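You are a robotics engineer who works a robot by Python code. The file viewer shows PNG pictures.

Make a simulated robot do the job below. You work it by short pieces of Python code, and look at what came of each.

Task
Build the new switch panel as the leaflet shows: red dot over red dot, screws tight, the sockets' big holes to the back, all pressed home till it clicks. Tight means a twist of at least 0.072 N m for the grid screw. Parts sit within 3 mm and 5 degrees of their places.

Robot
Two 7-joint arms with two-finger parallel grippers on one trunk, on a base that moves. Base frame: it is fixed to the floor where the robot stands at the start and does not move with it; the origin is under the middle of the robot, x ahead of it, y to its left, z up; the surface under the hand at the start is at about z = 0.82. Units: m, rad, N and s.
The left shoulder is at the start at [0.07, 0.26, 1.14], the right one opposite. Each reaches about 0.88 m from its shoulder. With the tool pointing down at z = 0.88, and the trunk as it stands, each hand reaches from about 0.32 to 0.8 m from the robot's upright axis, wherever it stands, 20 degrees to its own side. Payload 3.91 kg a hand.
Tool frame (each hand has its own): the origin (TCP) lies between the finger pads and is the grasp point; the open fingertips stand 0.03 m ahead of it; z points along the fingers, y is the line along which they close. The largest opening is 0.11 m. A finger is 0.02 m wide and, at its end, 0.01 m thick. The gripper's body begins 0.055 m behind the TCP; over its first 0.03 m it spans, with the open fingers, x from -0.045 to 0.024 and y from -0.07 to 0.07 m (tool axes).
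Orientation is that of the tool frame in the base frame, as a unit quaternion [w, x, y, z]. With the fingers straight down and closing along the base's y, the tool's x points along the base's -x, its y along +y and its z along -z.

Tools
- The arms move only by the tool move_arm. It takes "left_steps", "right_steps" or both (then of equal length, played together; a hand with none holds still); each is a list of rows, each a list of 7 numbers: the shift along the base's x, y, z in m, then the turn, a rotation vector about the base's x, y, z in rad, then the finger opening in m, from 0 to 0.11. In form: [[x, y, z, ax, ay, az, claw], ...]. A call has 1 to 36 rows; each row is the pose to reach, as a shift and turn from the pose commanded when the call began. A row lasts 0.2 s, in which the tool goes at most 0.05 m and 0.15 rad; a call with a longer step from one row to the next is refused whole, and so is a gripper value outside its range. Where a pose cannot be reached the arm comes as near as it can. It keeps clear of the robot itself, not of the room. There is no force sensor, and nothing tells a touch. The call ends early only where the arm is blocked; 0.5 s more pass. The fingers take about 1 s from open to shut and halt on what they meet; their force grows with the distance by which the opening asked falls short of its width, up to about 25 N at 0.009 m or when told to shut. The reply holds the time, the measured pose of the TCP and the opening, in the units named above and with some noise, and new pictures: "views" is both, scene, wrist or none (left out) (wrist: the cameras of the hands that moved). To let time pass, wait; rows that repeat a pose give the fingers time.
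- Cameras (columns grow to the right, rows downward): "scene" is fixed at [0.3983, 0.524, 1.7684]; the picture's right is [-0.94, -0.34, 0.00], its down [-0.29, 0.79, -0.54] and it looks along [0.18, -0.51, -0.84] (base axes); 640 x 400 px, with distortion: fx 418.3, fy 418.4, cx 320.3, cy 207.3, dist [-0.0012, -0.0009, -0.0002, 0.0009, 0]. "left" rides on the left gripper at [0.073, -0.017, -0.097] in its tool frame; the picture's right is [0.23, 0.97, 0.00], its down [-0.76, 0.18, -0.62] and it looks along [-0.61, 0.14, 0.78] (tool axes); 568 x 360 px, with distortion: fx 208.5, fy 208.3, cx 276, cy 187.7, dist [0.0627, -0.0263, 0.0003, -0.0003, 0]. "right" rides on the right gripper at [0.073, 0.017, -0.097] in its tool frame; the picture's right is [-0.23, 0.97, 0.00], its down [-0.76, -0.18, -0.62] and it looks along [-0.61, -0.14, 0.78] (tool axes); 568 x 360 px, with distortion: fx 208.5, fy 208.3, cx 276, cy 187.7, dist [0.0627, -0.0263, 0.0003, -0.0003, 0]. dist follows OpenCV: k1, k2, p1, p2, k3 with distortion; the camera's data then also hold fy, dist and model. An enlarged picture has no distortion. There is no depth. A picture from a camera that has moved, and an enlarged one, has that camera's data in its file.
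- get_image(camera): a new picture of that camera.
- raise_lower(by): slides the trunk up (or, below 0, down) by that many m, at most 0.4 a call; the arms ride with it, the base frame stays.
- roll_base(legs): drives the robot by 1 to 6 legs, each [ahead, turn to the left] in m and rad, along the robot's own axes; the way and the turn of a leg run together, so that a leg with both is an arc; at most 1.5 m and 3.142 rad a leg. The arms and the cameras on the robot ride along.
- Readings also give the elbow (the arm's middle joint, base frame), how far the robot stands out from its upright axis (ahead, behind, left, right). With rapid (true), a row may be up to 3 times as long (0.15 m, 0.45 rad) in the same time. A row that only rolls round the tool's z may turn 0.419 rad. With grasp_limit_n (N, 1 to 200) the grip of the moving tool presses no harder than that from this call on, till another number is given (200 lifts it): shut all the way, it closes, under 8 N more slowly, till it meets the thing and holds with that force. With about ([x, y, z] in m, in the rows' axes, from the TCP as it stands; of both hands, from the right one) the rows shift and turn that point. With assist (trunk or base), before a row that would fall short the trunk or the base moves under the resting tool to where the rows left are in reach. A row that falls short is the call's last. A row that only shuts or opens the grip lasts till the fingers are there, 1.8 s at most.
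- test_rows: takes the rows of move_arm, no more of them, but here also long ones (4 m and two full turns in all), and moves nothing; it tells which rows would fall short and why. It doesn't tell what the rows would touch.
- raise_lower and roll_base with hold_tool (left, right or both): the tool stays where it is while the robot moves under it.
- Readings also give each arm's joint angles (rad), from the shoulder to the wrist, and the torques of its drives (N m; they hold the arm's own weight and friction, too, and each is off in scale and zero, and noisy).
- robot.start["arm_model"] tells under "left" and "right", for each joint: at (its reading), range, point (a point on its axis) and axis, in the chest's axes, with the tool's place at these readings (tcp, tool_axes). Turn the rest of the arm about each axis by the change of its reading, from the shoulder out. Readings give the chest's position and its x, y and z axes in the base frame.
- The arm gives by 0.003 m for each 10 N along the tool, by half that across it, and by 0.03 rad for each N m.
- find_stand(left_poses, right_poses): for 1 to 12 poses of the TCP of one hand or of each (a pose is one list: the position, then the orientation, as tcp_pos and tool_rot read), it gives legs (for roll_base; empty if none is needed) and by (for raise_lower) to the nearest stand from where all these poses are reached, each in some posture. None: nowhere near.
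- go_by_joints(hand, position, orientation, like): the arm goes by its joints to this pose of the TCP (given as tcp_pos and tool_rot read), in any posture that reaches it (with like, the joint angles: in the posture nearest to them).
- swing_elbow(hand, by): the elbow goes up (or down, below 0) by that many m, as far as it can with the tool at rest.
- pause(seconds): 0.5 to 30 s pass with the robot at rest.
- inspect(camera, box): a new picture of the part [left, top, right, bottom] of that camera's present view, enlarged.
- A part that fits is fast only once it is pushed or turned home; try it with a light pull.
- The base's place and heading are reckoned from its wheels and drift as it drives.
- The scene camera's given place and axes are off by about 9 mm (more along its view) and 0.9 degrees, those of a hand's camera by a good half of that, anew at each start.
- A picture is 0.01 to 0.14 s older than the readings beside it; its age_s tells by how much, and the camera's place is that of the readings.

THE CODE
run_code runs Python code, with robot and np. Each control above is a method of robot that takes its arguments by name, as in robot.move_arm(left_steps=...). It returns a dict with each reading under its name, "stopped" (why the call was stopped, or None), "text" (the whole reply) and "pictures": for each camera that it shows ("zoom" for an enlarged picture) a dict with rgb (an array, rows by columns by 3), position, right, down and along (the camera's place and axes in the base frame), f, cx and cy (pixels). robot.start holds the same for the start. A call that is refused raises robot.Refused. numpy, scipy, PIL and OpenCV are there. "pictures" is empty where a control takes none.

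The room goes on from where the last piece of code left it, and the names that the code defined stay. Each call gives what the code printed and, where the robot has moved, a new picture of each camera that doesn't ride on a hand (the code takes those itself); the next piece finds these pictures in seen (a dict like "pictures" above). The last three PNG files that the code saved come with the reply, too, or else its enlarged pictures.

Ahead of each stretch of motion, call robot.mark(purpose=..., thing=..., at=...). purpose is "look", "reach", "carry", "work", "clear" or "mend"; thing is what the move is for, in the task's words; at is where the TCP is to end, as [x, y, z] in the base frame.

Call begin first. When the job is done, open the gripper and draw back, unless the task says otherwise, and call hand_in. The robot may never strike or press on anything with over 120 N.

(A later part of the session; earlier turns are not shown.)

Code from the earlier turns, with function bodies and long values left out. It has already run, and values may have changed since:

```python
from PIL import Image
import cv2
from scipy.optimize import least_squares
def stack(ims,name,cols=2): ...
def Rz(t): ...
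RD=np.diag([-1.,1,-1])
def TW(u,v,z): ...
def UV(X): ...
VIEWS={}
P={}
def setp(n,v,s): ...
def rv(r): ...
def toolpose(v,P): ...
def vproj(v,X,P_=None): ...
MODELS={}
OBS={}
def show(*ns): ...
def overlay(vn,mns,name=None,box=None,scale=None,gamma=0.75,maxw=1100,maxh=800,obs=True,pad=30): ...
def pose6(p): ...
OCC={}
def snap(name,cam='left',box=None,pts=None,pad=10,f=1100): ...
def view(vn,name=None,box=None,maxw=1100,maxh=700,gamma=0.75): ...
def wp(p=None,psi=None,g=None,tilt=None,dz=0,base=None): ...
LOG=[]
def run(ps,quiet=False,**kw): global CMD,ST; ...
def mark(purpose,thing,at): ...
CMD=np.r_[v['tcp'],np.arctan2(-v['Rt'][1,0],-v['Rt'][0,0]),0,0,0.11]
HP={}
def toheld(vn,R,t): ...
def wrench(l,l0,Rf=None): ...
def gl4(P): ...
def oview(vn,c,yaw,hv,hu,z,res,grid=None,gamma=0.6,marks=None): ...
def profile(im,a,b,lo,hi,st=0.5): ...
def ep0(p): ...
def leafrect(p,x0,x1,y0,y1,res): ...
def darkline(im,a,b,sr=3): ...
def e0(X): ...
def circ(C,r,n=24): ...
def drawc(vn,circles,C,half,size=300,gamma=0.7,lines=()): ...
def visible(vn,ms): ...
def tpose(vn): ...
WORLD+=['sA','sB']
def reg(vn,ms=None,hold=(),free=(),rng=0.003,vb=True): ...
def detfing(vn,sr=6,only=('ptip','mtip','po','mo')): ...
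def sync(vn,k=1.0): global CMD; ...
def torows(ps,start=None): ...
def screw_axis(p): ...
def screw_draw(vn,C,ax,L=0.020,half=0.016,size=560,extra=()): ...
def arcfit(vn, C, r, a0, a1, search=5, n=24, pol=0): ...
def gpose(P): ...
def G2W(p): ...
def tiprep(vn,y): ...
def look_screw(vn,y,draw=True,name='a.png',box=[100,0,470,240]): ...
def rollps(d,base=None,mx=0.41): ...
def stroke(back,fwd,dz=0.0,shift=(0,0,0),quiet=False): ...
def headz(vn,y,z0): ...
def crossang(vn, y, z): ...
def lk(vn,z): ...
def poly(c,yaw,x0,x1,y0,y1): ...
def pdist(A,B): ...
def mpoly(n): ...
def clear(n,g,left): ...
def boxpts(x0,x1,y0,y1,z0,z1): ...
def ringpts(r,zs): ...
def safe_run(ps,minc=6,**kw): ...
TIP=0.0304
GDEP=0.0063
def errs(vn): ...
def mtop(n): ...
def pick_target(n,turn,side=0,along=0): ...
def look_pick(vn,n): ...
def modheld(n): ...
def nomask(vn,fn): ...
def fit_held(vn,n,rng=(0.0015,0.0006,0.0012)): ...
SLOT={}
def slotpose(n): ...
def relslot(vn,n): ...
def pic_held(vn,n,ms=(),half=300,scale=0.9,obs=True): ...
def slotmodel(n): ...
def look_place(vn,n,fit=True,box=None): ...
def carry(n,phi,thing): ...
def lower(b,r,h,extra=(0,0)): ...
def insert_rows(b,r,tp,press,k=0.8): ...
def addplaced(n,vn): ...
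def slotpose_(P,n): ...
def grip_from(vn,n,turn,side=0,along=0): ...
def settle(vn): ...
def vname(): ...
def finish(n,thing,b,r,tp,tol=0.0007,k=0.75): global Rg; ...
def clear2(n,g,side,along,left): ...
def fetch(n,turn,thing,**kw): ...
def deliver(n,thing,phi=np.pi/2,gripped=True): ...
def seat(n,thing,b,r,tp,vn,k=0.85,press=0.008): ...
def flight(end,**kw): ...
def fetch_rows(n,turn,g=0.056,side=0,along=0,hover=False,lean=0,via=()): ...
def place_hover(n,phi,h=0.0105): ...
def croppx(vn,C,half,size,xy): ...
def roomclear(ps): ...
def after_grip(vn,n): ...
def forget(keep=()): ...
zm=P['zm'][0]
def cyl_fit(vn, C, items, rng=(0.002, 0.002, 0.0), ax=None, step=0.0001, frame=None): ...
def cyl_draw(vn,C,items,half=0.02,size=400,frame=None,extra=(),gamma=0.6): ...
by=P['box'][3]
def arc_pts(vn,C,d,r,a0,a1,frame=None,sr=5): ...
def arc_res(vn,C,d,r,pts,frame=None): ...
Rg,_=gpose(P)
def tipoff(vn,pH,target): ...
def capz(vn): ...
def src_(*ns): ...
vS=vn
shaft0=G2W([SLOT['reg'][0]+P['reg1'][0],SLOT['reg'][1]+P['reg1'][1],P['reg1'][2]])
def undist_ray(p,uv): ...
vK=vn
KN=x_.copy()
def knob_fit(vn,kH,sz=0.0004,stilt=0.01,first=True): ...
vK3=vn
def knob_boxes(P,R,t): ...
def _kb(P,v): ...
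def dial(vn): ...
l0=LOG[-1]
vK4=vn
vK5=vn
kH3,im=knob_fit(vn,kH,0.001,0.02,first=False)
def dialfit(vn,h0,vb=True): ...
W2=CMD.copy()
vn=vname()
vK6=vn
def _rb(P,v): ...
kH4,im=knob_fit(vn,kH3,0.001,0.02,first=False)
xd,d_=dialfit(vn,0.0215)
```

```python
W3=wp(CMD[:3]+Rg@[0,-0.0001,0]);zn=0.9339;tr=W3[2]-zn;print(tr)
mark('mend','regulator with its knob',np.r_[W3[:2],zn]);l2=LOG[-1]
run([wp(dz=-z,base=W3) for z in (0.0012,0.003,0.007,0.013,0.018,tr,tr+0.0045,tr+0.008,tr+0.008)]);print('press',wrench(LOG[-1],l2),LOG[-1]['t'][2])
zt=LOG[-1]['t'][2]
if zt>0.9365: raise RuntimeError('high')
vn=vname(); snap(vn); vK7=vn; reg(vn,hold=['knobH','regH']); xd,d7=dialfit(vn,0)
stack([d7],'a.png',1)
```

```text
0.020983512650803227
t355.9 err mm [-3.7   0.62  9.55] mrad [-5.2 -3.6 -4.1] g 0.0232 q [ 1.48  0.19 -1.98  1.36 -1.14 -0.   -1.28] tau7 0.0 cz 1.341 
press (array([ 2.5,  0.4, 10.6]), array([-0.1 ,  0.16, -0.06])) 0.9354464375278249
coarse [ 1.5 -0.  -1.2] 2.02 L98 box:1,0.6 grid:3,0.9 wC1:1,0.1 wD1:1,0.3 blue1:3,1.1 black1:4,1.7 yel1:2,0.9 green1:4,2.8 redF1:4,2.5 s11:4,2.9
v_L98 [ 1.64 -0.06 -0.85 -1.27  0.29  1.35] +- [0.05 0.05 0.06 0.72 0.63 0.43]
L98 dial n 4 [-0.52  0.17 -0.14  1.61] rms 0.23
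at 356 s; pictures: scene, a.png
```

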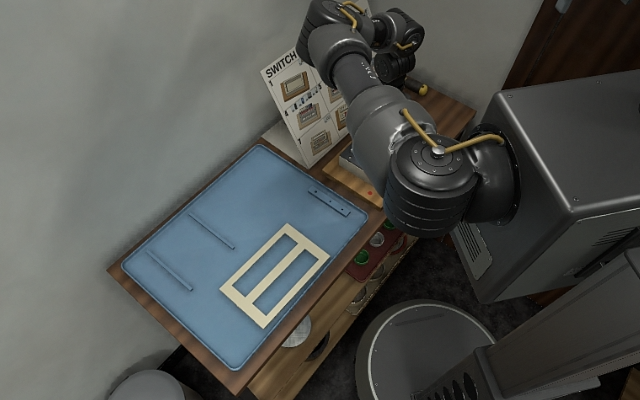

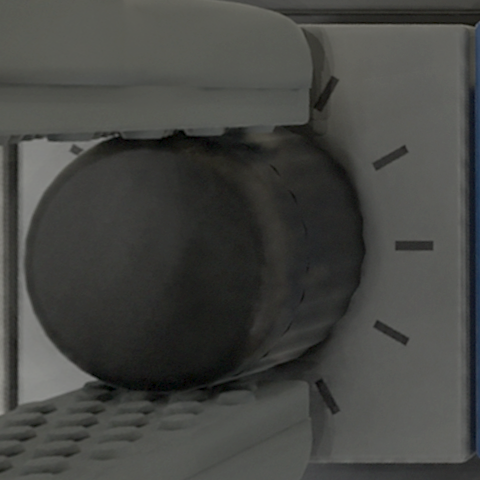

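```python
mark('work','regulator with its knob',np.r_[W3[:2],0.9358])
run([wp(np.r_[W3[:2],z],base=W3) for z in (0.930,0.934,0.9358)]);print('pull',wrench(LOG[-1],l2),LOG[-1]['t'][2])
vn=vname(); snap(vn); vK8=vn; reg(vn,hold=['knobH','regH']); print(errs(vn)); xd,d8=dialfit(vn,0)
kH5,im=knob_fit(vn,kH4,0.001,0.02,first=False);print('knob bottom vs plate home',(tipoff(vn,kH5[:3],shaft0)*1000).round(2))
stack([d7,d8],'a.png',2)
```

```text
t356.8 err mm [-2.98  1.7   0.37] mrad [-3.4 -2.1 -3.7] g 0.0232 q [ 1.49  0.19 -1.97  1.37 -1.14  0.   -1.27] tau7 0.02 cz 1.340 
pull (array([ 2.7, -2.5, -0.6]), array([ 0.56,  0.17, -0.08])) 0.9361662282171564
coarse [ 1.2 -0.6  0.9] 1.95 L99 box:1,0.9 grid:3,0.4 wC1:1,0.6 wD1:1,0.5 blue1:4,1.4 black1:4,1.5 yel1:2,0.7 green1:3,3.9 redF1:4,2.4 s11:4,2.6
v_L99 [ 1.14 -0.56  0.86 -0.56  0.59  0.65] +- [0.05 0.05 0.06 0.73 0.64 0.4 ]
true-cmd [-1.84  1.14  1.22] [-4.  -1.5 -3.1]
L99 dial n 4 [-0.59  0.86  2.25  2.02] rms 0.24
knob in tool [ -0.99  -0.49 -33.9  -16.38 -25.65] rms 0.131
knob bottom vs plate home [ 0.03 -0.34  4.56]
at 357 s; pictures: scene, a.png
```

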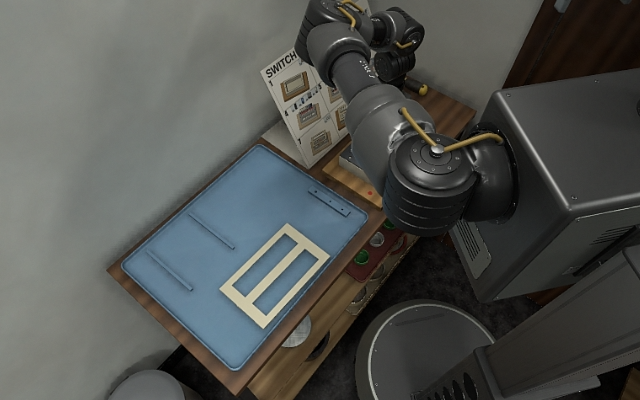

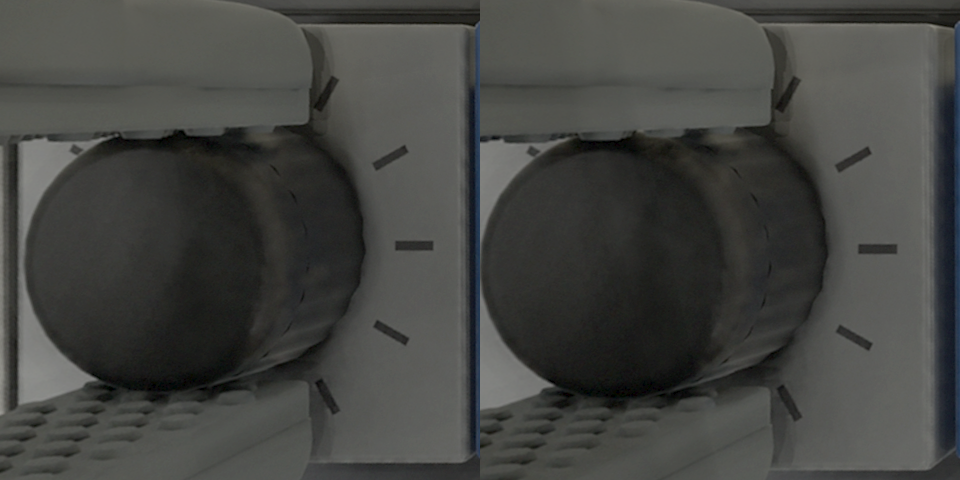

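```python
W4=CMD.copy()
mark('mend','regulator with its knob',W4[:3]+[0,0,0.022])
run([wp(dz=z,base=W4) for z in (0.005,0.013,0.019,0.022)]);print(wrench(LOG[-1],l2))
vn=vname(); snap(vn); vK9=vn
reg(vn,hold=['knobH','regH']);print(errs(vn))
xd,d_=dialfit(vn,0.0245)
# module pose from its own edges and the dial marks
R_,t_=slotpose('reg');Rm_=Rg@Rz(xd[3]);tm_=shaft0+Rg@xd[:3]
setp('regH',toheld(vn,Rm_,tm_),[0.0003,0.0003,0.0004,0.006,0.02,0.02]);modheld('reg')
print(list(MODELS['regH'][1](P,VIEWS[vn]).keys()))
stack([pic_held(vn,'reg',[slotmodel('reg')],half=380,scale=1.2,obs=False)],'a.png',1)
```

```text
t358.1 err mm [-2.99  0.89  1.67] mrad [-0.4  0.1 -3.8] g 0.0232 q [ 1.53  0.2  -1.95  1.41 -1.18  0.02 -1.25] tau7 -0.01 cz 1.341 
(array([ 1.3, -2. , -0.8]), array([ 0.58,  0.33, -0.05]))
coarse [-0.  -0.3 -0.9] 1.94 L100 box:1,1.0 grid:3,1.2 wC1:3,0.8 wD1:3,3.3 blue1:3,1.0 black1:4,1.5 yel1:2,1.4 green1:3,2.2 redF1:4,3.5 s11:4,2.8
v_L100 [ 0.37 -0.38 -0.38 -2.32  1.18  0.17] +- [0.06 0.07 0.07 0.8  0.7  0.44]
true-cmd [-2.61  0.51  1.29] [-2.7  1.3 -3.6]
L100 dial n 4 [   0.38    1.14   21.73 -106.2 ] rms 4.58
['tf', 'tb', 'tr', 'tl', 'uf', 'ub', 'ur', 'ul', 'zf', 'zb', 'zr', 'zl', 'e0', 'e1', 'e2', 'e3']
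at 358 s; pictures: scene, a.png
```

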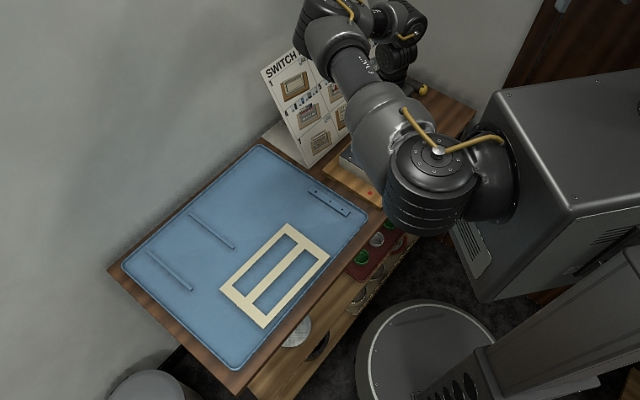

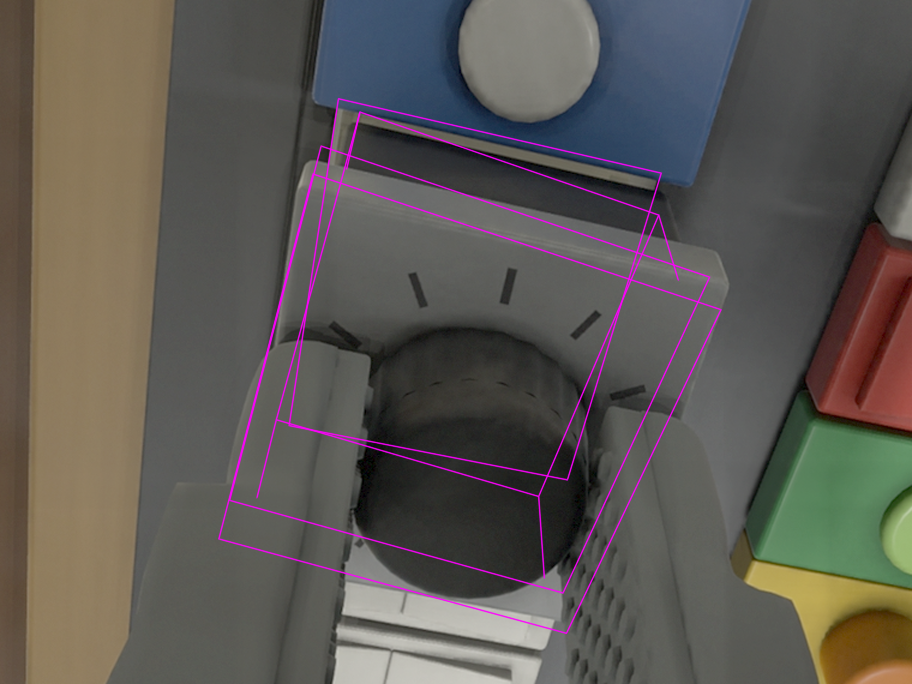

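```python
xd6,_=dialfit(vK6,0.0215)
setp('regH',toheld(vK6,Rg@Rz(xd6[3]),shaft0+Rg@xd6[:3]),[0.0004,0.0004,0.0005,0.01,0.02,0.02]);modheld('reg')
OCC['knobH']=lambda P,v:[(toolpose(v,P)[0]@RD,toolpose(v,P)[0]@RD@kH5[:3]+toolpose(v,P)[1],[-0.013,-0.013,0],[0.013,0.013,0.015])]
fit_held(vK9,'reg',rng=(0.0008,0.0006,0.0006))
b,r,tp=relslot(vK9,'reg');print(b*1000,r*1000,tp*1000)
for h_ in (0.0235,0.024,0.025): dialfit(vK9,h_)
stack([pic_held(vK9,'reg',[slotmodel('reg')],half=380,scale=1.2,obs=True)],'a.png',1)
```

```text
L97 dial n 4 [ 0.03  0.26 22.35 -4.21] rms 0.26
held: coarse [-0.35 -0.3  -0.  ] 1.76 ['tb', 'tr', 'tl', 'ur', 'zr', 'e1', 'e2'] [ 0.4  0.2 -1.4  0.8  0.1 -0.6  1.2 -0.2  0.9 -0.   1.5  0.1 -0.2 -0.8]
regH [   -0.      -0.26   -36.34 -1573.17     3.26    -1.95] +- [0.09 0.07 0.21 3.34 4.69 3.25]
[-0.8294 -0.248   4.8799] [-1.3614  4.9242 -5.2836] [-0.6895 -0.2097 33.2724]
L100 dial n 4 [   0.37    1.16   21.68 -105.59] rms 4.55
L100 dial n 4 [   0.38    1.15   21.69 -106.28] rms 4.58
L100 dial n 4 [   0.37    1.18   21.64 -105.96] rms 4.55
at 358 s; pictures: a.png
```

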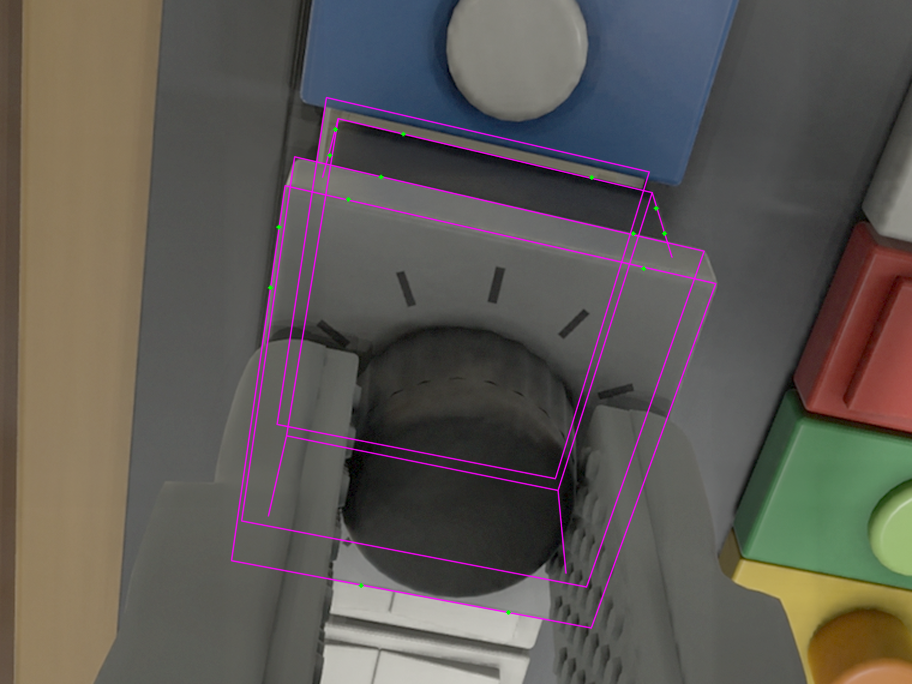

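```python
W5=wp(CMD[:3]+Rg@[0.0008,0.0002,0]);Z5=lambda z,g=None,dx=0:wp(np.r_[W5[:2],z]+Rg@[dx,0,0],g=g,base=W5)
z0=W5[2];zn=z0-(tp[2]-0.009);print(z0,zn);l3=LOG[-1]
mark('mend','regulator with its knob',np.r_[W5[:2],0.929])
run([Z5(z) for z in (z0-0.002,z0-0.0045,z0-0.009,z0-0.016,zn+0.003,zn,zn-0.002)]);print(wrench(LOG[-1],l3))
if LOG[-1]['e'][2]>5.5: raise RuntimeError('high')
zp=shaft0[2]+TIP-0.0013
run([Z5(zn-0.002,0.030),Z5(zp,0.030),Z5(zp-0.005,0.030),Z5(zp-0.010,0.030,0.0004),Z5(zp-0.013,0.030,0.0006),Z5(zp-0.013,0.030,0.0006)]);print('press',wrench(LOG[-1],l3),LOG[-1]['t'][2])
vn=vname(); snap(vn); vK10=vn; del OCC['regH']; WORLD.append('reg1'); reg(vn,hold=['knobH'],free=['reg1']); print(errs(vn)); show('reg1')
R_,t_=tpose(vn);print('tip vs plate',Rg.T@(t_-shaft0)*1000-[0,0,TIP*1000])
view(vn,'a.png',box=[700,100,2200,1200],gamma=0.6)
```

```text
0.9578011375231866 0.9335287519765678
t359.8 err mm [-2.3   0.46  3.51] mrad [-3.6 -0.7 -4.2] g 0.0232 q [ 1.49  0.19 -1.97  1.36 -1.14  0.   -1.28] tau7 -0.04 cz 1.341 
(array([-0.7,  2.6,  5.2]), array([-0.54,  0.  ,  0.03]))
t361.5 err mm [-3.09  1.57 12.28] mrad [-3.5 -1.2 -4.6] g 0.03 q [ 1.47  0.18 -1.98  1.33 -1.13  0.   -1.3 ] tau7 -0.04 cz 1.343 
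press (array([-0.1,  4.5, 23.9]), array([-0.67, -0.  ,  0.03])) 0.926953077167643
coarse [-0.  -0.3  1.5] 1.94 L101 box:1,1.1 grid:3,0.8 wA1:2,1.5 wD1:2,3.1 blue1:4,1.2 black1:4,1.9 yel1:2,1.2 green1:3,2.8 redF1:4,2.4 s11:4,3.2 reg1:2,0.8
v_L101 [ 0.32 -0.39  1.58 -0.54  1.7   0.86] +- [0.04 0.05 0.06 0.72 0.6  0.41]
true-cmd [-2.76  1.17 13.86] [-4.   0.5 -3.8]
reg1 [-0.    0.01  9.2 ] +- [0.3  0.11 0.17]
tip vs plate [-0.0047  0.6826 -0.4347]
at 362 s; pictures: scene, a.png
```

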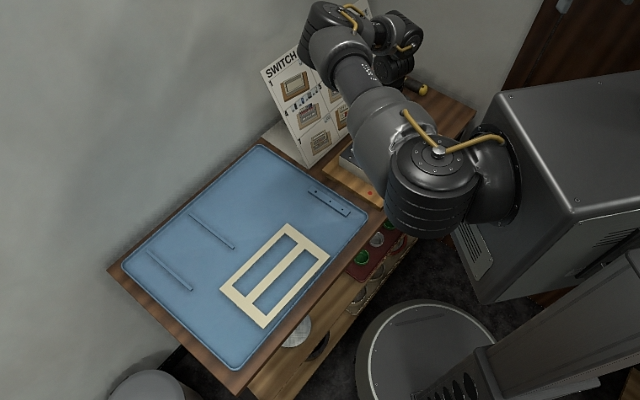

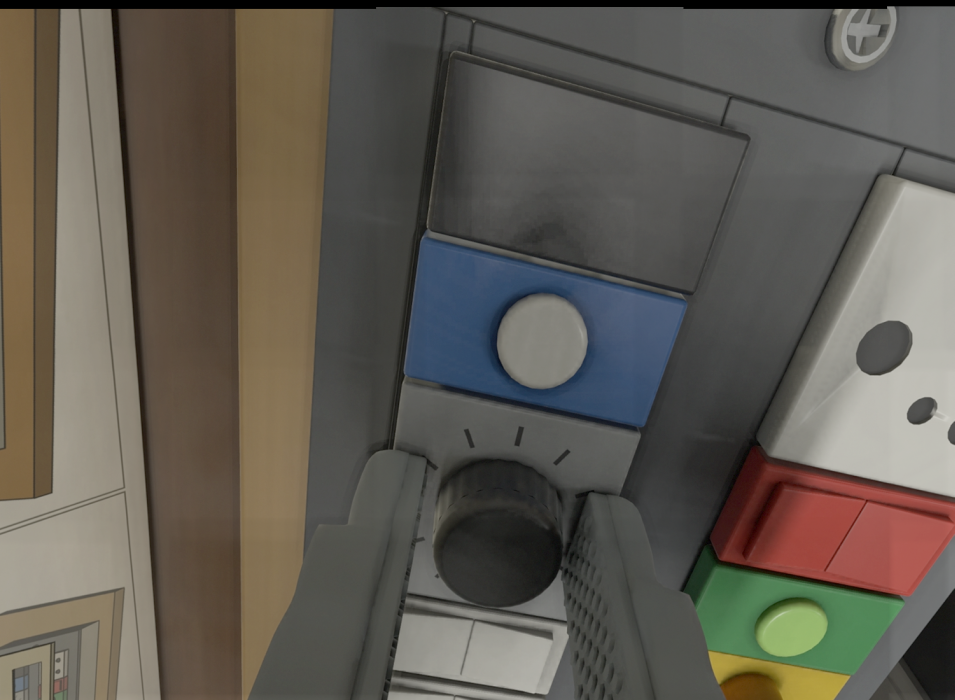

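```python
mark('work','regulator with its knob',np.r_[W5[:2],zp+0.006])
run([Z5(zp-0.005,0.030),Z5(zp+0.002,0.030),Z5(zp+0.004,0.030),Z5(zp+0.004,0.014)]);l4=LOG[-1]
vn=vname(); snap(vn); vK11=vn; reg(vn,hold=['knobH'],free=['reg1']); print(errs(vn)); show('reg1');za=tpose(vn)[1][2]
run([Z5(zp+0.0055,0.014),Z5(zp+0.0066,0.014)]);print('pull',wrench(LOG[-1],l4))
vn=vname(); snap(vn); vK12=vn; WORLD.remove('reg1');reg(vn,hold=['knobH','reg1']);WORLD.append('reg1'); print(errs(vn),'rose',(tpose(vn)[1][2]-za)*1000)
_,d1=dialfit(vK11,0);_,d2=dialfit(vK12,0)
stack([d1,d2],'a.png',2)
```

```text
t363.5 err mm [-2.33 -0.48  1.56] mrad [-1.9  3.4 -3.8] g 0.023 q [ 1.48  0.19 -1.97  1.36 -1.14 -0.   -1.28] tau7 -0.02 cz 1.341 
coarse [0.6 1.5 0.3] 2.02 L102 box:1,2.2 grid:3,0.7 wD1:1,1.2 blue1:4,1.4 black1:4,1.4 yel1:2,0.9 green1:4,2.6 redF1:4,2.0 s11:4,3.0 reg1:3,0.2
v_L102 [ 0.82  1.48  0.46 -0.61 -0.84  0.63] +- [0.05 0.05 0.07 0.75 0.68 0.41]
true-cmd [-1.51  1.01  2.02] [-2.5  2.6 -3.1]
reg1 [0.62 0.07 9.33] +- [0.1  0.11 0.18]
t364.1 err mm [-1.77  0.5   0.37] mrad [-3.2  3.6 -3.5] g 0.023 q [ 1.48  0.2  -1.97  1.36 -1.14  0.   -1.28] tau7 0.0 cz 1.341 
pull (array([ 1.3, -2.7, -3.2]), array([ 0.45,  0.38, -0.02]))
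coarse [0.3 0.6 0.9] 1.95 L103 box:1,0.9 grid:3,0.5 wC1:1,0.7 wD1:1,0.6 blue1:4,1.4 black1:4,1.4 yel1:2,0.8 green1:3,2.9 redF1:4,2.2 s11:4,2.6
v_L103 [ 0.34  0.63  0.64 -0.27  0.68  0.67] +- [0.05 0.05 0.06 0.72 0.63 0.4 ]
true-cmd [-1.43  1.13  1.  ] [-3.5  4.2 -2.8] rose 1.5864061181054545
L102 dial n 3 [0.4  0.7  0.18 0.37] rms 0.13
L103 dial n 3 [ 0.44  0.71  1.97 -0.59] rms 0.14
at 364 s; pictures: scene, a.png
```

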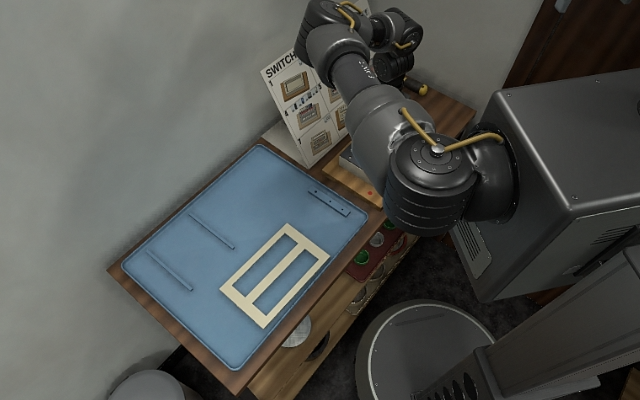

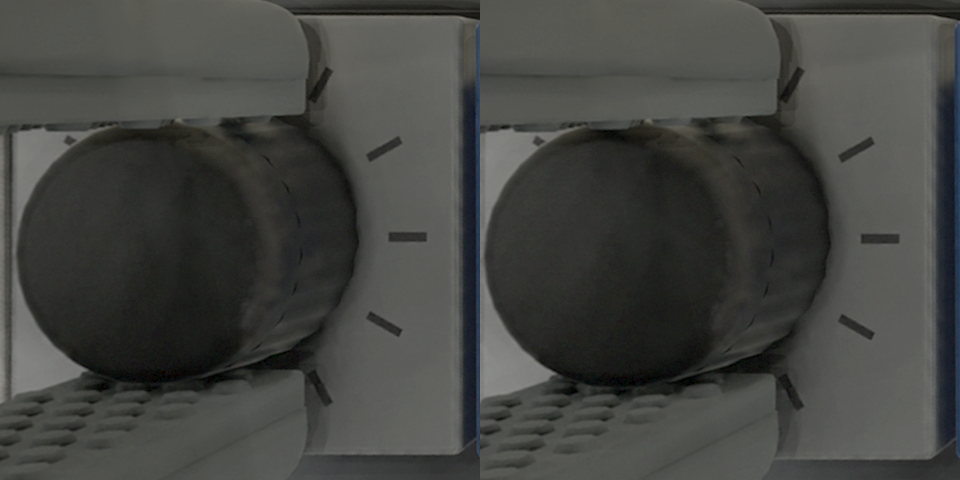

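```python
W6=wp(W5[:3]-Rg@[0.0003,0.0004,0]);Z6=lambda z,g=None,dx=0:wp(np.r_[W6[:2],z]+Rg@[dx,0,0],g=g,base=W6)
zg=shaft0[2]+TIP-GDEP-0.0013;print(zg,CMD[2])
mark('mend','regulator with its knob',np.r_[W6[:2],zg])
run([Z6(zp+0.004,0.014),Z6(zp+0.004,0.054),Z6(zp-0.001,0.054),Z6(zg+0.001,0.054),Z6(zg,0.054),Z6(zg,0.03)])
vn=vname(); snap(vn); vK13=vn; WORLD.remove('reg1')
for k_ in [k_ for k_ in OBS if k_[1] in('regH','reg1')]: del OBS[k_]
p_=toheld(vn,Rg,shaft0);setp('regH',p_,[0.0008,0.0003,0.0006,0.006,0.006,0.012]);modheld('reg')
OCC['knobH']=lambda P,v:[(HP['regH'](P,v)[0],HP['regH'](P,v)[1],[-0.013,-0.013,0.001],[0.013,0.013,0.017])]
reg(vn,hold=['regH','knobH']);print(errs(vn))
p_=toheld(vn,Rg,shaft0);p_[1]=0;setp('regH',p_,[0.0008,0.0003,0.0006,0.006,0.006,0.012])
fit_held(vn,'reg');b,r,tp=relslot(vn,'reg');print(b*1000,r*1000,tp*1000)
stack([pic_held(vn,'reg',[],half=380,scale=1.2,obs=True)],'a.png',1)
```

```text
0.9213676357387194 0.9342676357387194
t366.4 err mm [-3.05  0.36  0.64] mrad [ 0.8 -5.3 -4.1] g 0.0428 q [ 1.46  0.18 -1.98  1.33 -1.13 -0.01 -1.3 ] tau7 -0.01 cz 1.341 
coarse [ 1.2 -0.   1.2] 1.92 L104 box:1,0.6 grid:3,1.3 wA1:2,0.3 wD1:2,3.1 blue1:4,1.5 black1:4,1.8 green1:2,2.9 redF1:4,1.9 s11:4,3.8
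v_L104 [ 1.41  0.05  0.96 -1.12  1.91 -0.16] +- [0.04 0.05 0.06 0.75 0.57 0.42]
true-cmd [-1.63  0.4   1.59] [-0.3 -3.3 -4.3]
held: coarse [ 1.5  -0.15  0.45] 1.39 ['tr', 'tl', 'ur'] [ 0.3  0.4  0.1  0.3 -0.2 -1.4]
regH [    1.81     0.     -24.47 -1565.32     1.49    -1.79] +- [0.19 0.3  0.37 3.52 5.28 6.15]
[  0.586    1.8248 -19.375 ] [ 2.3039 -0.4352  1.963 ] [0.5737 1.7594 9.0178]
at 366 s; pictures: scene, a.png
```

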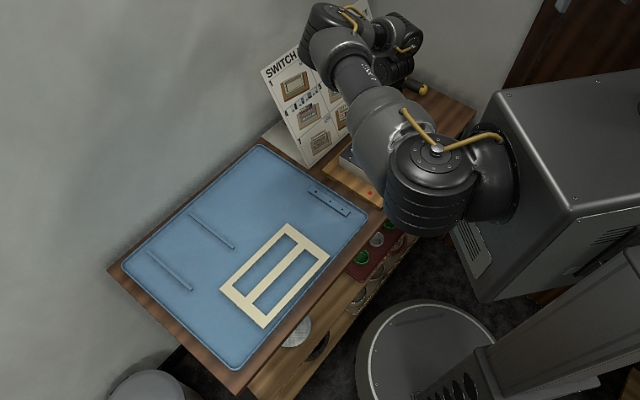

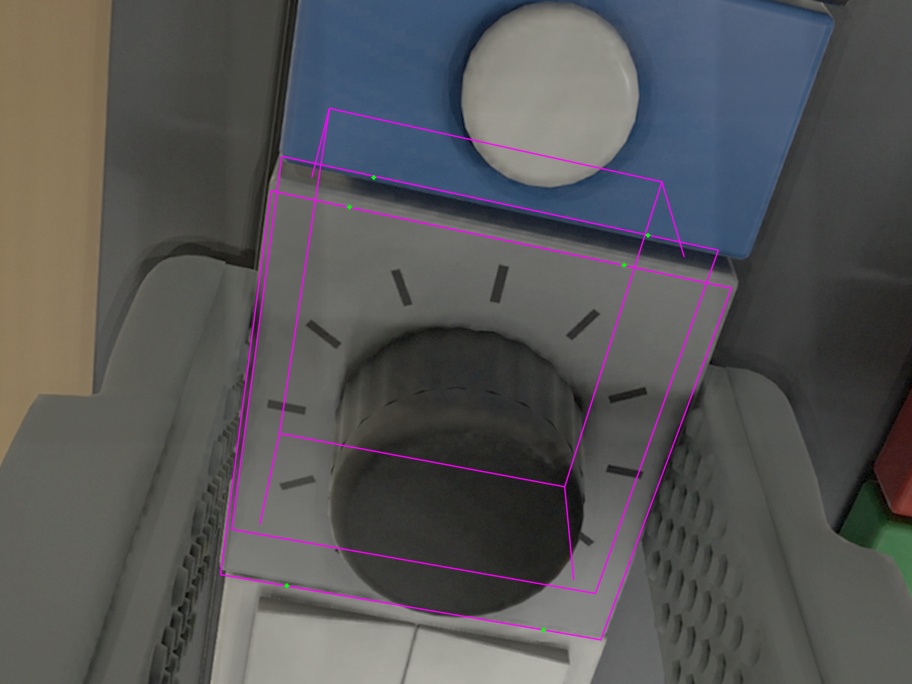

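```python
def dialfit2(vn,C0,vb=True,rad=0.003):
    C=C0;d=oview(vn,C,by,0.024,0.024,C[2],0.0001,gamma=0.6)
    g=cv2.GaussianBlur(d.mean(2).astype(np.float32),(0,0),1.2);bg=cv2.medianBlur(d.mean(2).astype(np.uint8),41).astype(np.float32)
    nl,lb,stt,ce=cv2.connectedComponentsWithStats(((bg-g)/bg>0.17).astype(np.uint8));X=[];Y=[]
    for s_,c_ in zip(stt[1:],ce[1:]):
        p=np.array([240-c_[1],240-c_[0]])*1e-4;a=np.arctan2(p[1],p[0]);k=np.round(a/(np.pi/6))*np.pi/6;m=0.0175*np.array([np.cos(k),np.sin(k)])
        if 290<s_[4]<480 and np.linalg.norm(p-m)<rad: X.append(C+Rz(by)@[p[0],p[1],0]);Y.append(np.r_[m,0])
    uv=vproj(VIEWS[vn],np.array(X));Y=np.array(Y);x0=np.r_[Rg.T@(C0-shaft0),0,0,0]
    o=least_squares(lambda x:np.r_[(vproj(VIEWS[vn],shaft0+(Y@(rv([x[4],x[5],0])@Rz(x[3])).T+x[:3])@Rg.T)-uv).ravel(),x[4:6]/0.03*0.3],x0,x_scale=[1e-3]*3+[0.02]*3,loss='soft_l1',f_scale=0.5)
    if vb: print(vn,'dial n',len(Y),(o.x*1000).round(2),'rms',o.fun.std().round(2))
    return o.x,d
x13,d13=dialfit2(vK13,shaft0+[0,0,0.002])
for v_,h_ in((vS,0),(vK3,0),(vK4,0),(vK5,0.005),(vK7,0),(vK8,0.002),(vK10,0),(vK11,0),(vK12,0.002)):
    try: dialfit2(v_,shaft0+[0,0,h_])
    except Exception as e: print(v_,e)
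for v_ in (vK4,vK5,vK7,vK8,vK10,vK11,vK12,vK13): print(v_,(Rg.T@(tpose(v_)[1]-shaft0)*1000).round(2))
stack([d13],'a.png',1)
```

```text
L104 dial n 8 [ 0.45  0.52  1.36 -3.55 -3.94 -6.87] rms 0.2
L90 dial n 12 [ 0.24  0.08 -0.33 -0.56  7.21 -7.61] rms 0.2
L94 dial n 7 [ -0.04   0.18   0.19  -2.97 -12.07  -8.82] rms 0.2
L95 dial n 5 [-0.14  0.3   0.18  0.24 -9.09 -7.59] rms 0.11
L96 dial n 4 [  0.6   -0.76   5.65 -13.58  16.79 -25.02] rms 0.13
L98 dial n 4 [ -0.37  -0.06   0.59  -5.08  10.46 -22.1 ] rms 0.13
L99 dial n 4 [ -0.41   0.57   3.01  -5.89   2.73 -23.52] rms 0.18
L101 dial n 4 [ -0.87   0.29   1.14  57.89  66.45 127.19] rms 0.77
L102 dial n 3 [  0.49   0.63   0.18  -4.1  -11.44 -10.96] rms 0.08
L103 dial n 3 [  0.49   0.71   1.78  -3.2  -15.18  -9.1 ] rms 0.1
L95 [-0.24  0.51 38.11]
L96 [ 0.61 -0.59 40.97]
L98 [-0.53  0.15 36.03]
L99 [-0.51  0.77 38.45]
L101 [-0.    0.68 29.97]
L102 [ 0.63  0.95 35.12]
L103 [ 0.68  1.09 36.7 ]
L104 [ 0.41 -0.06 24.39]
at 366 s; pictures: a.png
```

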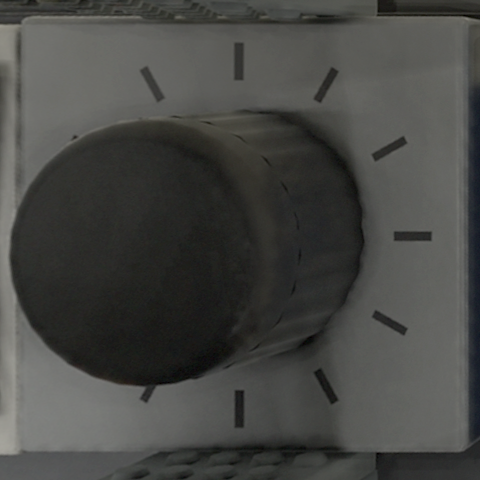

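```python
setp('regH',toheld(vK13,Rg@rv([x13[4],x13[5],0])@Rz(x13[3]),shaft0+Rg@x13[:3]),[0.0003,0.0002,0.0004,0.005,0.006,0.01]);show('regH')
end=place_hover('reg',np.pi/2,0.003);end[6]=CMD[6];print((end-CMD).round(4))
c0=CMD.copy()
mark('mend','regulator with its knob',end[:3])
ps=[wp(dz=z,base=c0) for z in (0.005,0.017,0.036)]+[wp(np.r_[end[:2],c0[2]+z],base=end) for z in (0.056,0.066,0.062,0.046)]+[wp(dz=h,base=end) for h in (0.012,0.006,0.002,0)]
safe_run(ps)
vn=vname(); snap(vn); vK14=vn
for k_ in [k_ for k_ in OBS if k_[1]=='regH']: del OBS[k_]
fit_held(vn,'reg',rng=(0.0006,0.0003,0.0006));reg(vn,hold=['regH','knobH']);b,r,tp=relslot(vn,'reg');print(b*1000,r*1000,tp*1000,errs(vn))
dialfit2(vn,HP['regH'](P,VIEWS[vn])[1])
stack([pic_held(vn,'reg',[slotmodel('reg')],half=380,scale=1.2,obs=True)],'a.png',1)
```

```text
regH [    0.57     0.01   -23.04 -1570.82    -4.97     4.43] +- [0.19 0.3  0.37 3.52 5.28 6.15]
[-0.0009 -0.0001  0.0211 -0.0007 -0.      0.      0.    ]
rows 11 clear (246, 90) t368.9 err mm [-1.19 -1.56 -0.16] mrad [ 1.3 -5.5 -2.4] g 0.0428 q [ 1.5   0.19 -1.96  1.37 -1.17  0.   -1.28] tau7 -0.02 cz 1.341 
held: coarse [-0.3  -0.3   0.15] 1.34 ['tr', 'tl', 'ur', 'zr', 'e1', 'e2'] [-2.   1.1  0.3  0.5  0.5  0.1 -0.5 -2.  -1.  -0.3 -0.2  1.7]
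regH [    0.4     -0.21   -23.3  -1572.41    -2.44    -0.03] +- [0.08 0.09 0.18 3.   4.56 3.15]
coarse [-0.   1.5  0.3] 1.87 L105 regH:6,0.8 box:1,1.2 grid:2,3.1 wC1:3,0.6 wA1:1,0.5 wD1:4,2.8 blue1:4,1.4 black1:4,0.9 green1:2,3.9 redF1:4,2.2 s11:3,0.2
v_L105 [ 0.19  1.43  0.49 -0.41 -1.21  0.39] +- [0.05 0.05 0.07 0.9  0.78 0.47]
[ 1.0399 -0.2134  1.676 ] [ 2.8802 -7.1259 -3.5582] [ 0.8375 -0.2948 30.0681] true-cmd [-1.   -0.12  0.33] [ 0.9 -6.7 -2. ]
L105 dial n 8 [ 0.52 -0.17 21.3  -1.62 -2.15 -9.56] rms 0.17
at 369 s; pictures: scene, a.png
```

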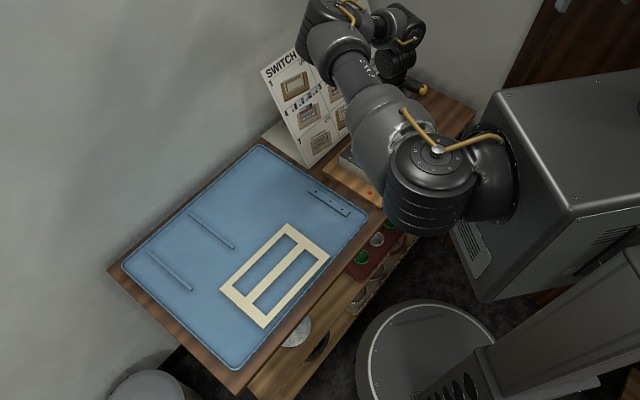

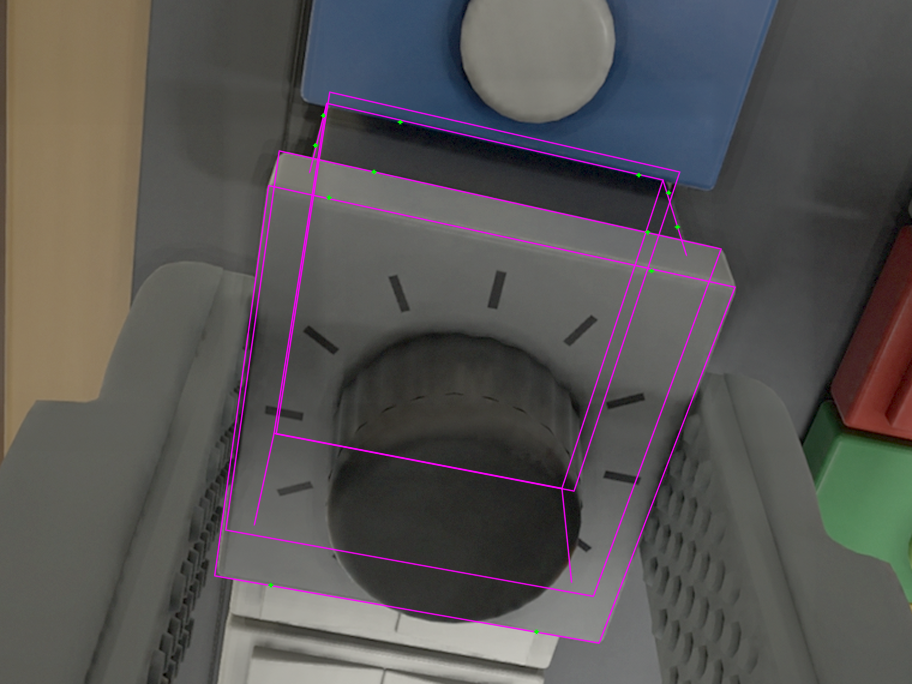

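```python
W7=wp(CMD[:3]+Rg@[-0.00065,0.00015,0]);tr=tp[2]-0.0089;l5=LOG[-1];zhome=tpose(vK14)[1][2]-tr;print(zhome)
Z7=lambda z,g=None:wp(np.r_[W7[:2],z],g=g,base=W7);zn=zhome-0.001
mark('mend','regulator with its knob',np.r_[W7[:2],zhome])
run([Z7(z) for z in (W7[2],W7[2]-0.0015,W7[2]-0.005,W7[2]-0.013,zn,zn-0.005,zn-0.009,zn-0.009)]);print('press',wrench(LOG[-1],l5))
if LOG[-1]['e'][2]>14: raise RuntimeError('high')
vn=vname(); snap(vn); vK15=vn;reg(vn,hold=['regH','knobH']);print(errs(vn));dialfit2(vn,shaft0);zt=tpose(vn)[1][2]
run([Z7(z) for z in (zt-0.004,zt-0.0005,zt+0.0013)]);print('pull',wrench(LOG[-1],l5))
vn=vname(); snap(vn); vK16=vn;reg(vn,hold=['regH','knobH']);print(errs(vn),'rose',(tpose(vn)[1][2]-zt)*1000);x16,d16=dialfit2(vn,shaft0)
stack([dialfit2(vK15,shaft0,False)[1],d16],'a.png',2)
```

```text
0.9216697715456297
t370.7 err mm [-1.53 -0.07  9.78] mrad [-0.2 -7.3 -2.8] g 0.0428 q [ 1.46  0.18 -1.97  1.32 -1.14 -0.01 -1.31] tau7 -0.03 cz 1.341 
press (array([ 1.3,  3.9, 17.1]), array([-0.75, -0.27,  0.  ]))
coarse [0.6 0.3 0.3] 1.97 L106 box:1,0.8 grid:3,0.4 wA1:2,0.4 wD1:2,2.4 blue1:4,1.3 black1:4,1.7 green1:2,3.2 redF1:4,1.9 s11:4,2.9
v_L106 [ 0.74  0.17  0.22 -0.65  0.63 -0.33] +- [0.04 0.04 0.05 0.74 0.57 0.41]
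true-cmd [-0.79  0.1  10.01] [-0.8 -6.6 -3.1]
L106 dial n 8 [-0.03  0.3   0.07 -2.78 -3.78 -9.95] rms 0.18
t371.8 err mm [-1.45 -0.1  -1.48] mrad [ 0.5 -7.1 -2.8] g 0.0428 q [ 1.48  0.18 -2.    1.35 -1.12  0.   -1.28] tau7 -0.06 cz 1.338 
pull (array([ 0.8,  0. , -4.1]), array([-0.2 , -0.56,  0.04]))
coarse [0.6 0.3 0.3] 1.98 L107 box:1,1.1 grid:3,0.9 wA1:2,0.8 wD1:1,1.0 blue1:4,1.9 black1:4,1.5 green1:2,3.0 redF1:4,1.9 s11:4,3.8
v_L107 [ 0.67  0.32  0.15 -1.52  0.84  0.44] +- [0.04 0.04 0.05 0.74 0.57 0.4 ]
true-cmd [-0.78  0.22 -1.32] [-1.  -6.2 -2.4] rose -0.023060061240975926
L107 dial n 8 [ -0.05   0.37   0.1   -2.7   -4.01 -10.45] rms 0.16
at 372 s; pictures: scene, a.png
```

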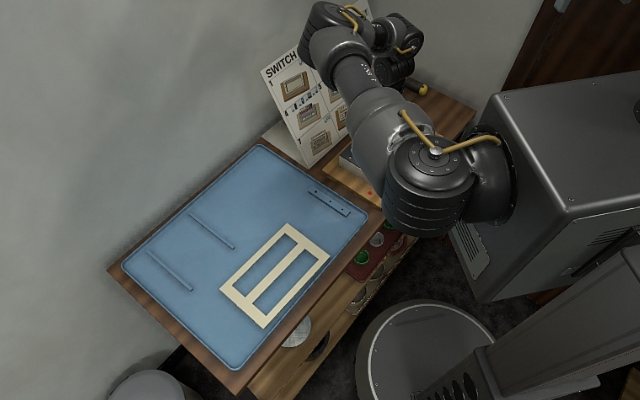

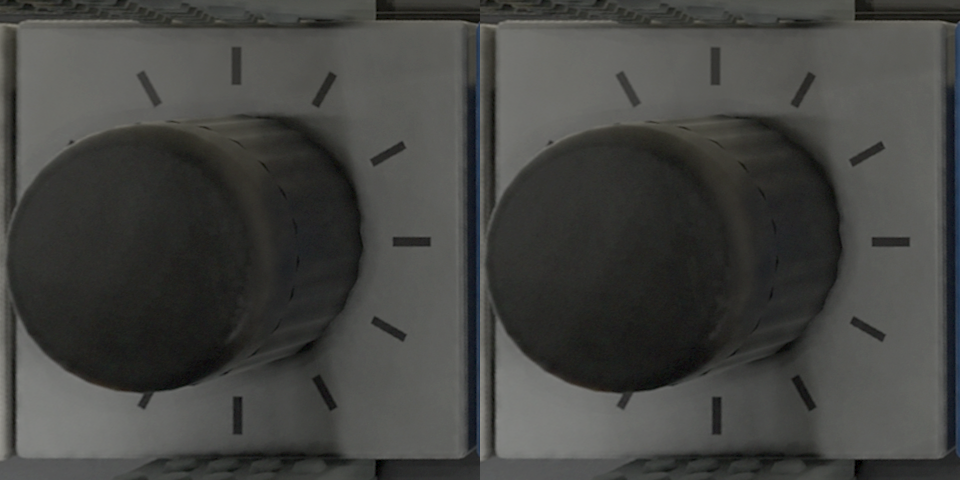

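```python
WORLD.append('reg1');P['reg1'][:]=[0.0001,0,0.0091]
for k_ in [k_ for k_ in OBS if k_[1]=='regH']: del OBS[k_]
def knob_on(vn,xd):
    C0=shaft0+Rg@xd[:3];x=np.array([0,0,0.0015])
    C1,d,s=cyl_fit(vn,C0+Rg@x,[(0,KN[2],-160,-20),(-KN[4],KN[3],10,170)],rng=(0.0,0.0,0.002),frame=Rg);x[2]+=d[2]/1000
    for it in range(3):
        C=C0+Rg@x;A=arc_pts(vn,C,0,KN[2],-160,-20,Rg,sr=4);B=arc_pts(vn,C,-KN[4],KN[3],10,170,Rg,sr=3)
        o=least_squares(lambda y:np.r_[arc_res(vn,C0+Rg@y,0,KN[2],A,Rg),arc_res(vn,C0+Rg@y,-KN[4],KN[3],B,Rg),y[:2]/0.0002*0.5],x,loss='soft_l1',f_scale=0.15,x_scale=1e-3);x=o.x
    print(vn,'knob vs plate',(x*1000).round(2),o.fun.std().round(3));return cyl_draw(vn,C0+Rg@x,[(0,KN[2]),(-KN[4],KN[3]),(-KN[6],KN[5])],half=0.026,size=550,frame=Rg)
ims=[knob_on(vK16,x16),knob_on(vK14,dialfit2(vK14,shaft0+[0,0,0.021])[0])]
stack(ims,'a.png')
vs='S'+vname(); snap(vs,cam='scene',pts=[TW(0.22,0.43,0.826),TW(0.53,0.43,0.826),TW(0.22,0.64,0.826),TW(0.53,0.64,0.826)])
Rc_,tc_=pose6(P['cover0']);print(P['cover0'],UV(tc_),np.degrees(P['cover0'][3]-by),P['cd'],tc_[2]-zm)
overlay(vs,['cover0'],'b.png',obs=False)
```

```text
L107 knob vs plate [ 0.25 -0.96  1.47] 0.271
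L105 dial n 8 [  0.52  -0.16  21.28  -2.02  -1.76 -10.19] rms 0.19
L105 knob vs plate [ 0.25 -1.1   1.64] 0.306
[ 0.6266  0.1758  0.8328 -0.3635 -0.     -0.001 ] [0.371  0.5346] -1.1666141025363461 [0.1178 0.0728 0.0927 0.011  0.0571 0.004 ] 0.006725674956708061
at 372 s; pictures: a.png, b.png
```

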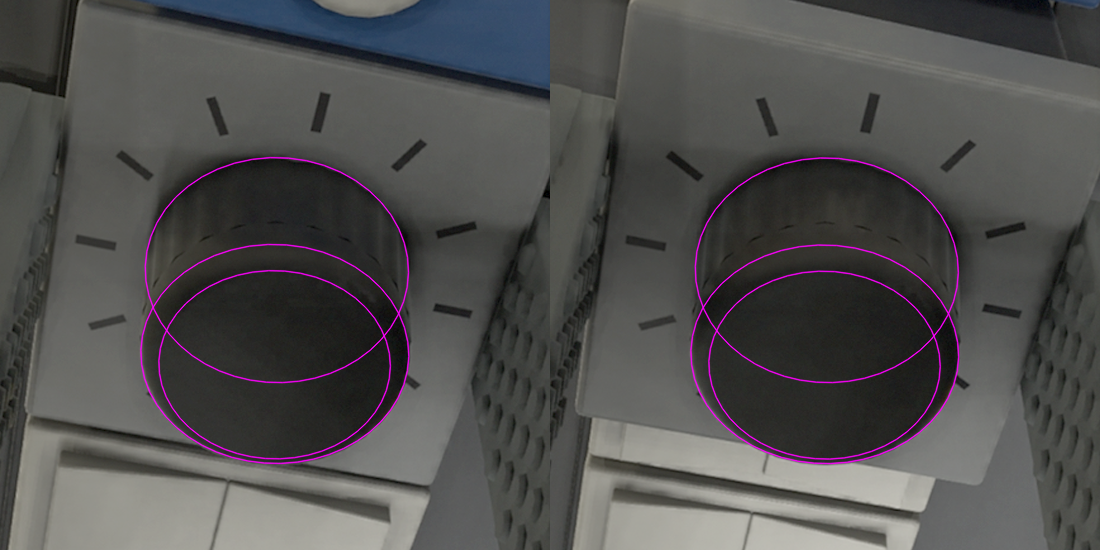

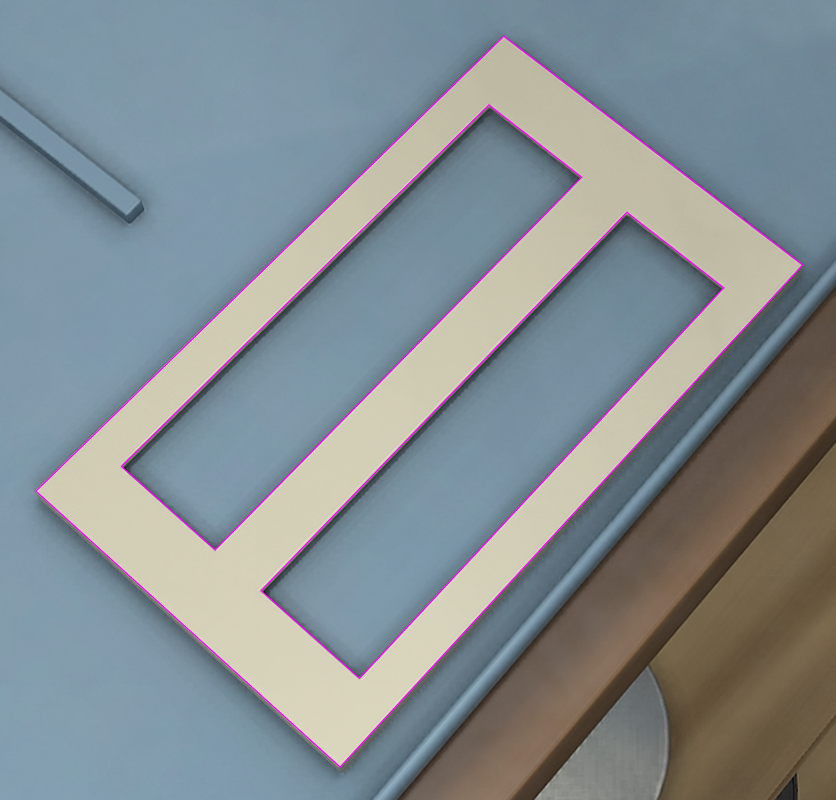

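```python
view(vK,'a.png',box=[2150,700,3100,1500],gamma=0.6,maxw=1100,maxh=900)
view(vK16,'b.png',box=[0,200,1000,1500],gamma=0.5,maxw=1100,maxh=1000)
c_=vproj(VIEWS[vS],G2W([0.025,0.015,0.01]));view(vS,'c.png',box=[c_[0]-330,c_[1]-220,c_[0]+560,c_[1]+330],gamma=0.6)
print({k:SLOT[k] for k in SLOT})
```

```text
{'wB': (0.034, 0.0805), 'wC': (0.034, 0.0575), 'wA': (0.034, 0.0115), 'wD': (0.034, 0.0345), 'reg': (0.034, -0.023), 'blue': (0.034, -0.0575), 'black': (0.034, -0.0805), 's2': (-0.034, 0.069), 'redN': (-0.034, 0.0345), 'yel': (-0.034, 0.0115), 'green': (-0.034, -0.0115), 'redF': (-0.034, -0.0345), 's1': (-0.034, -0.069)}
at 372 s; pictures: a.png, b.png, c.png
```

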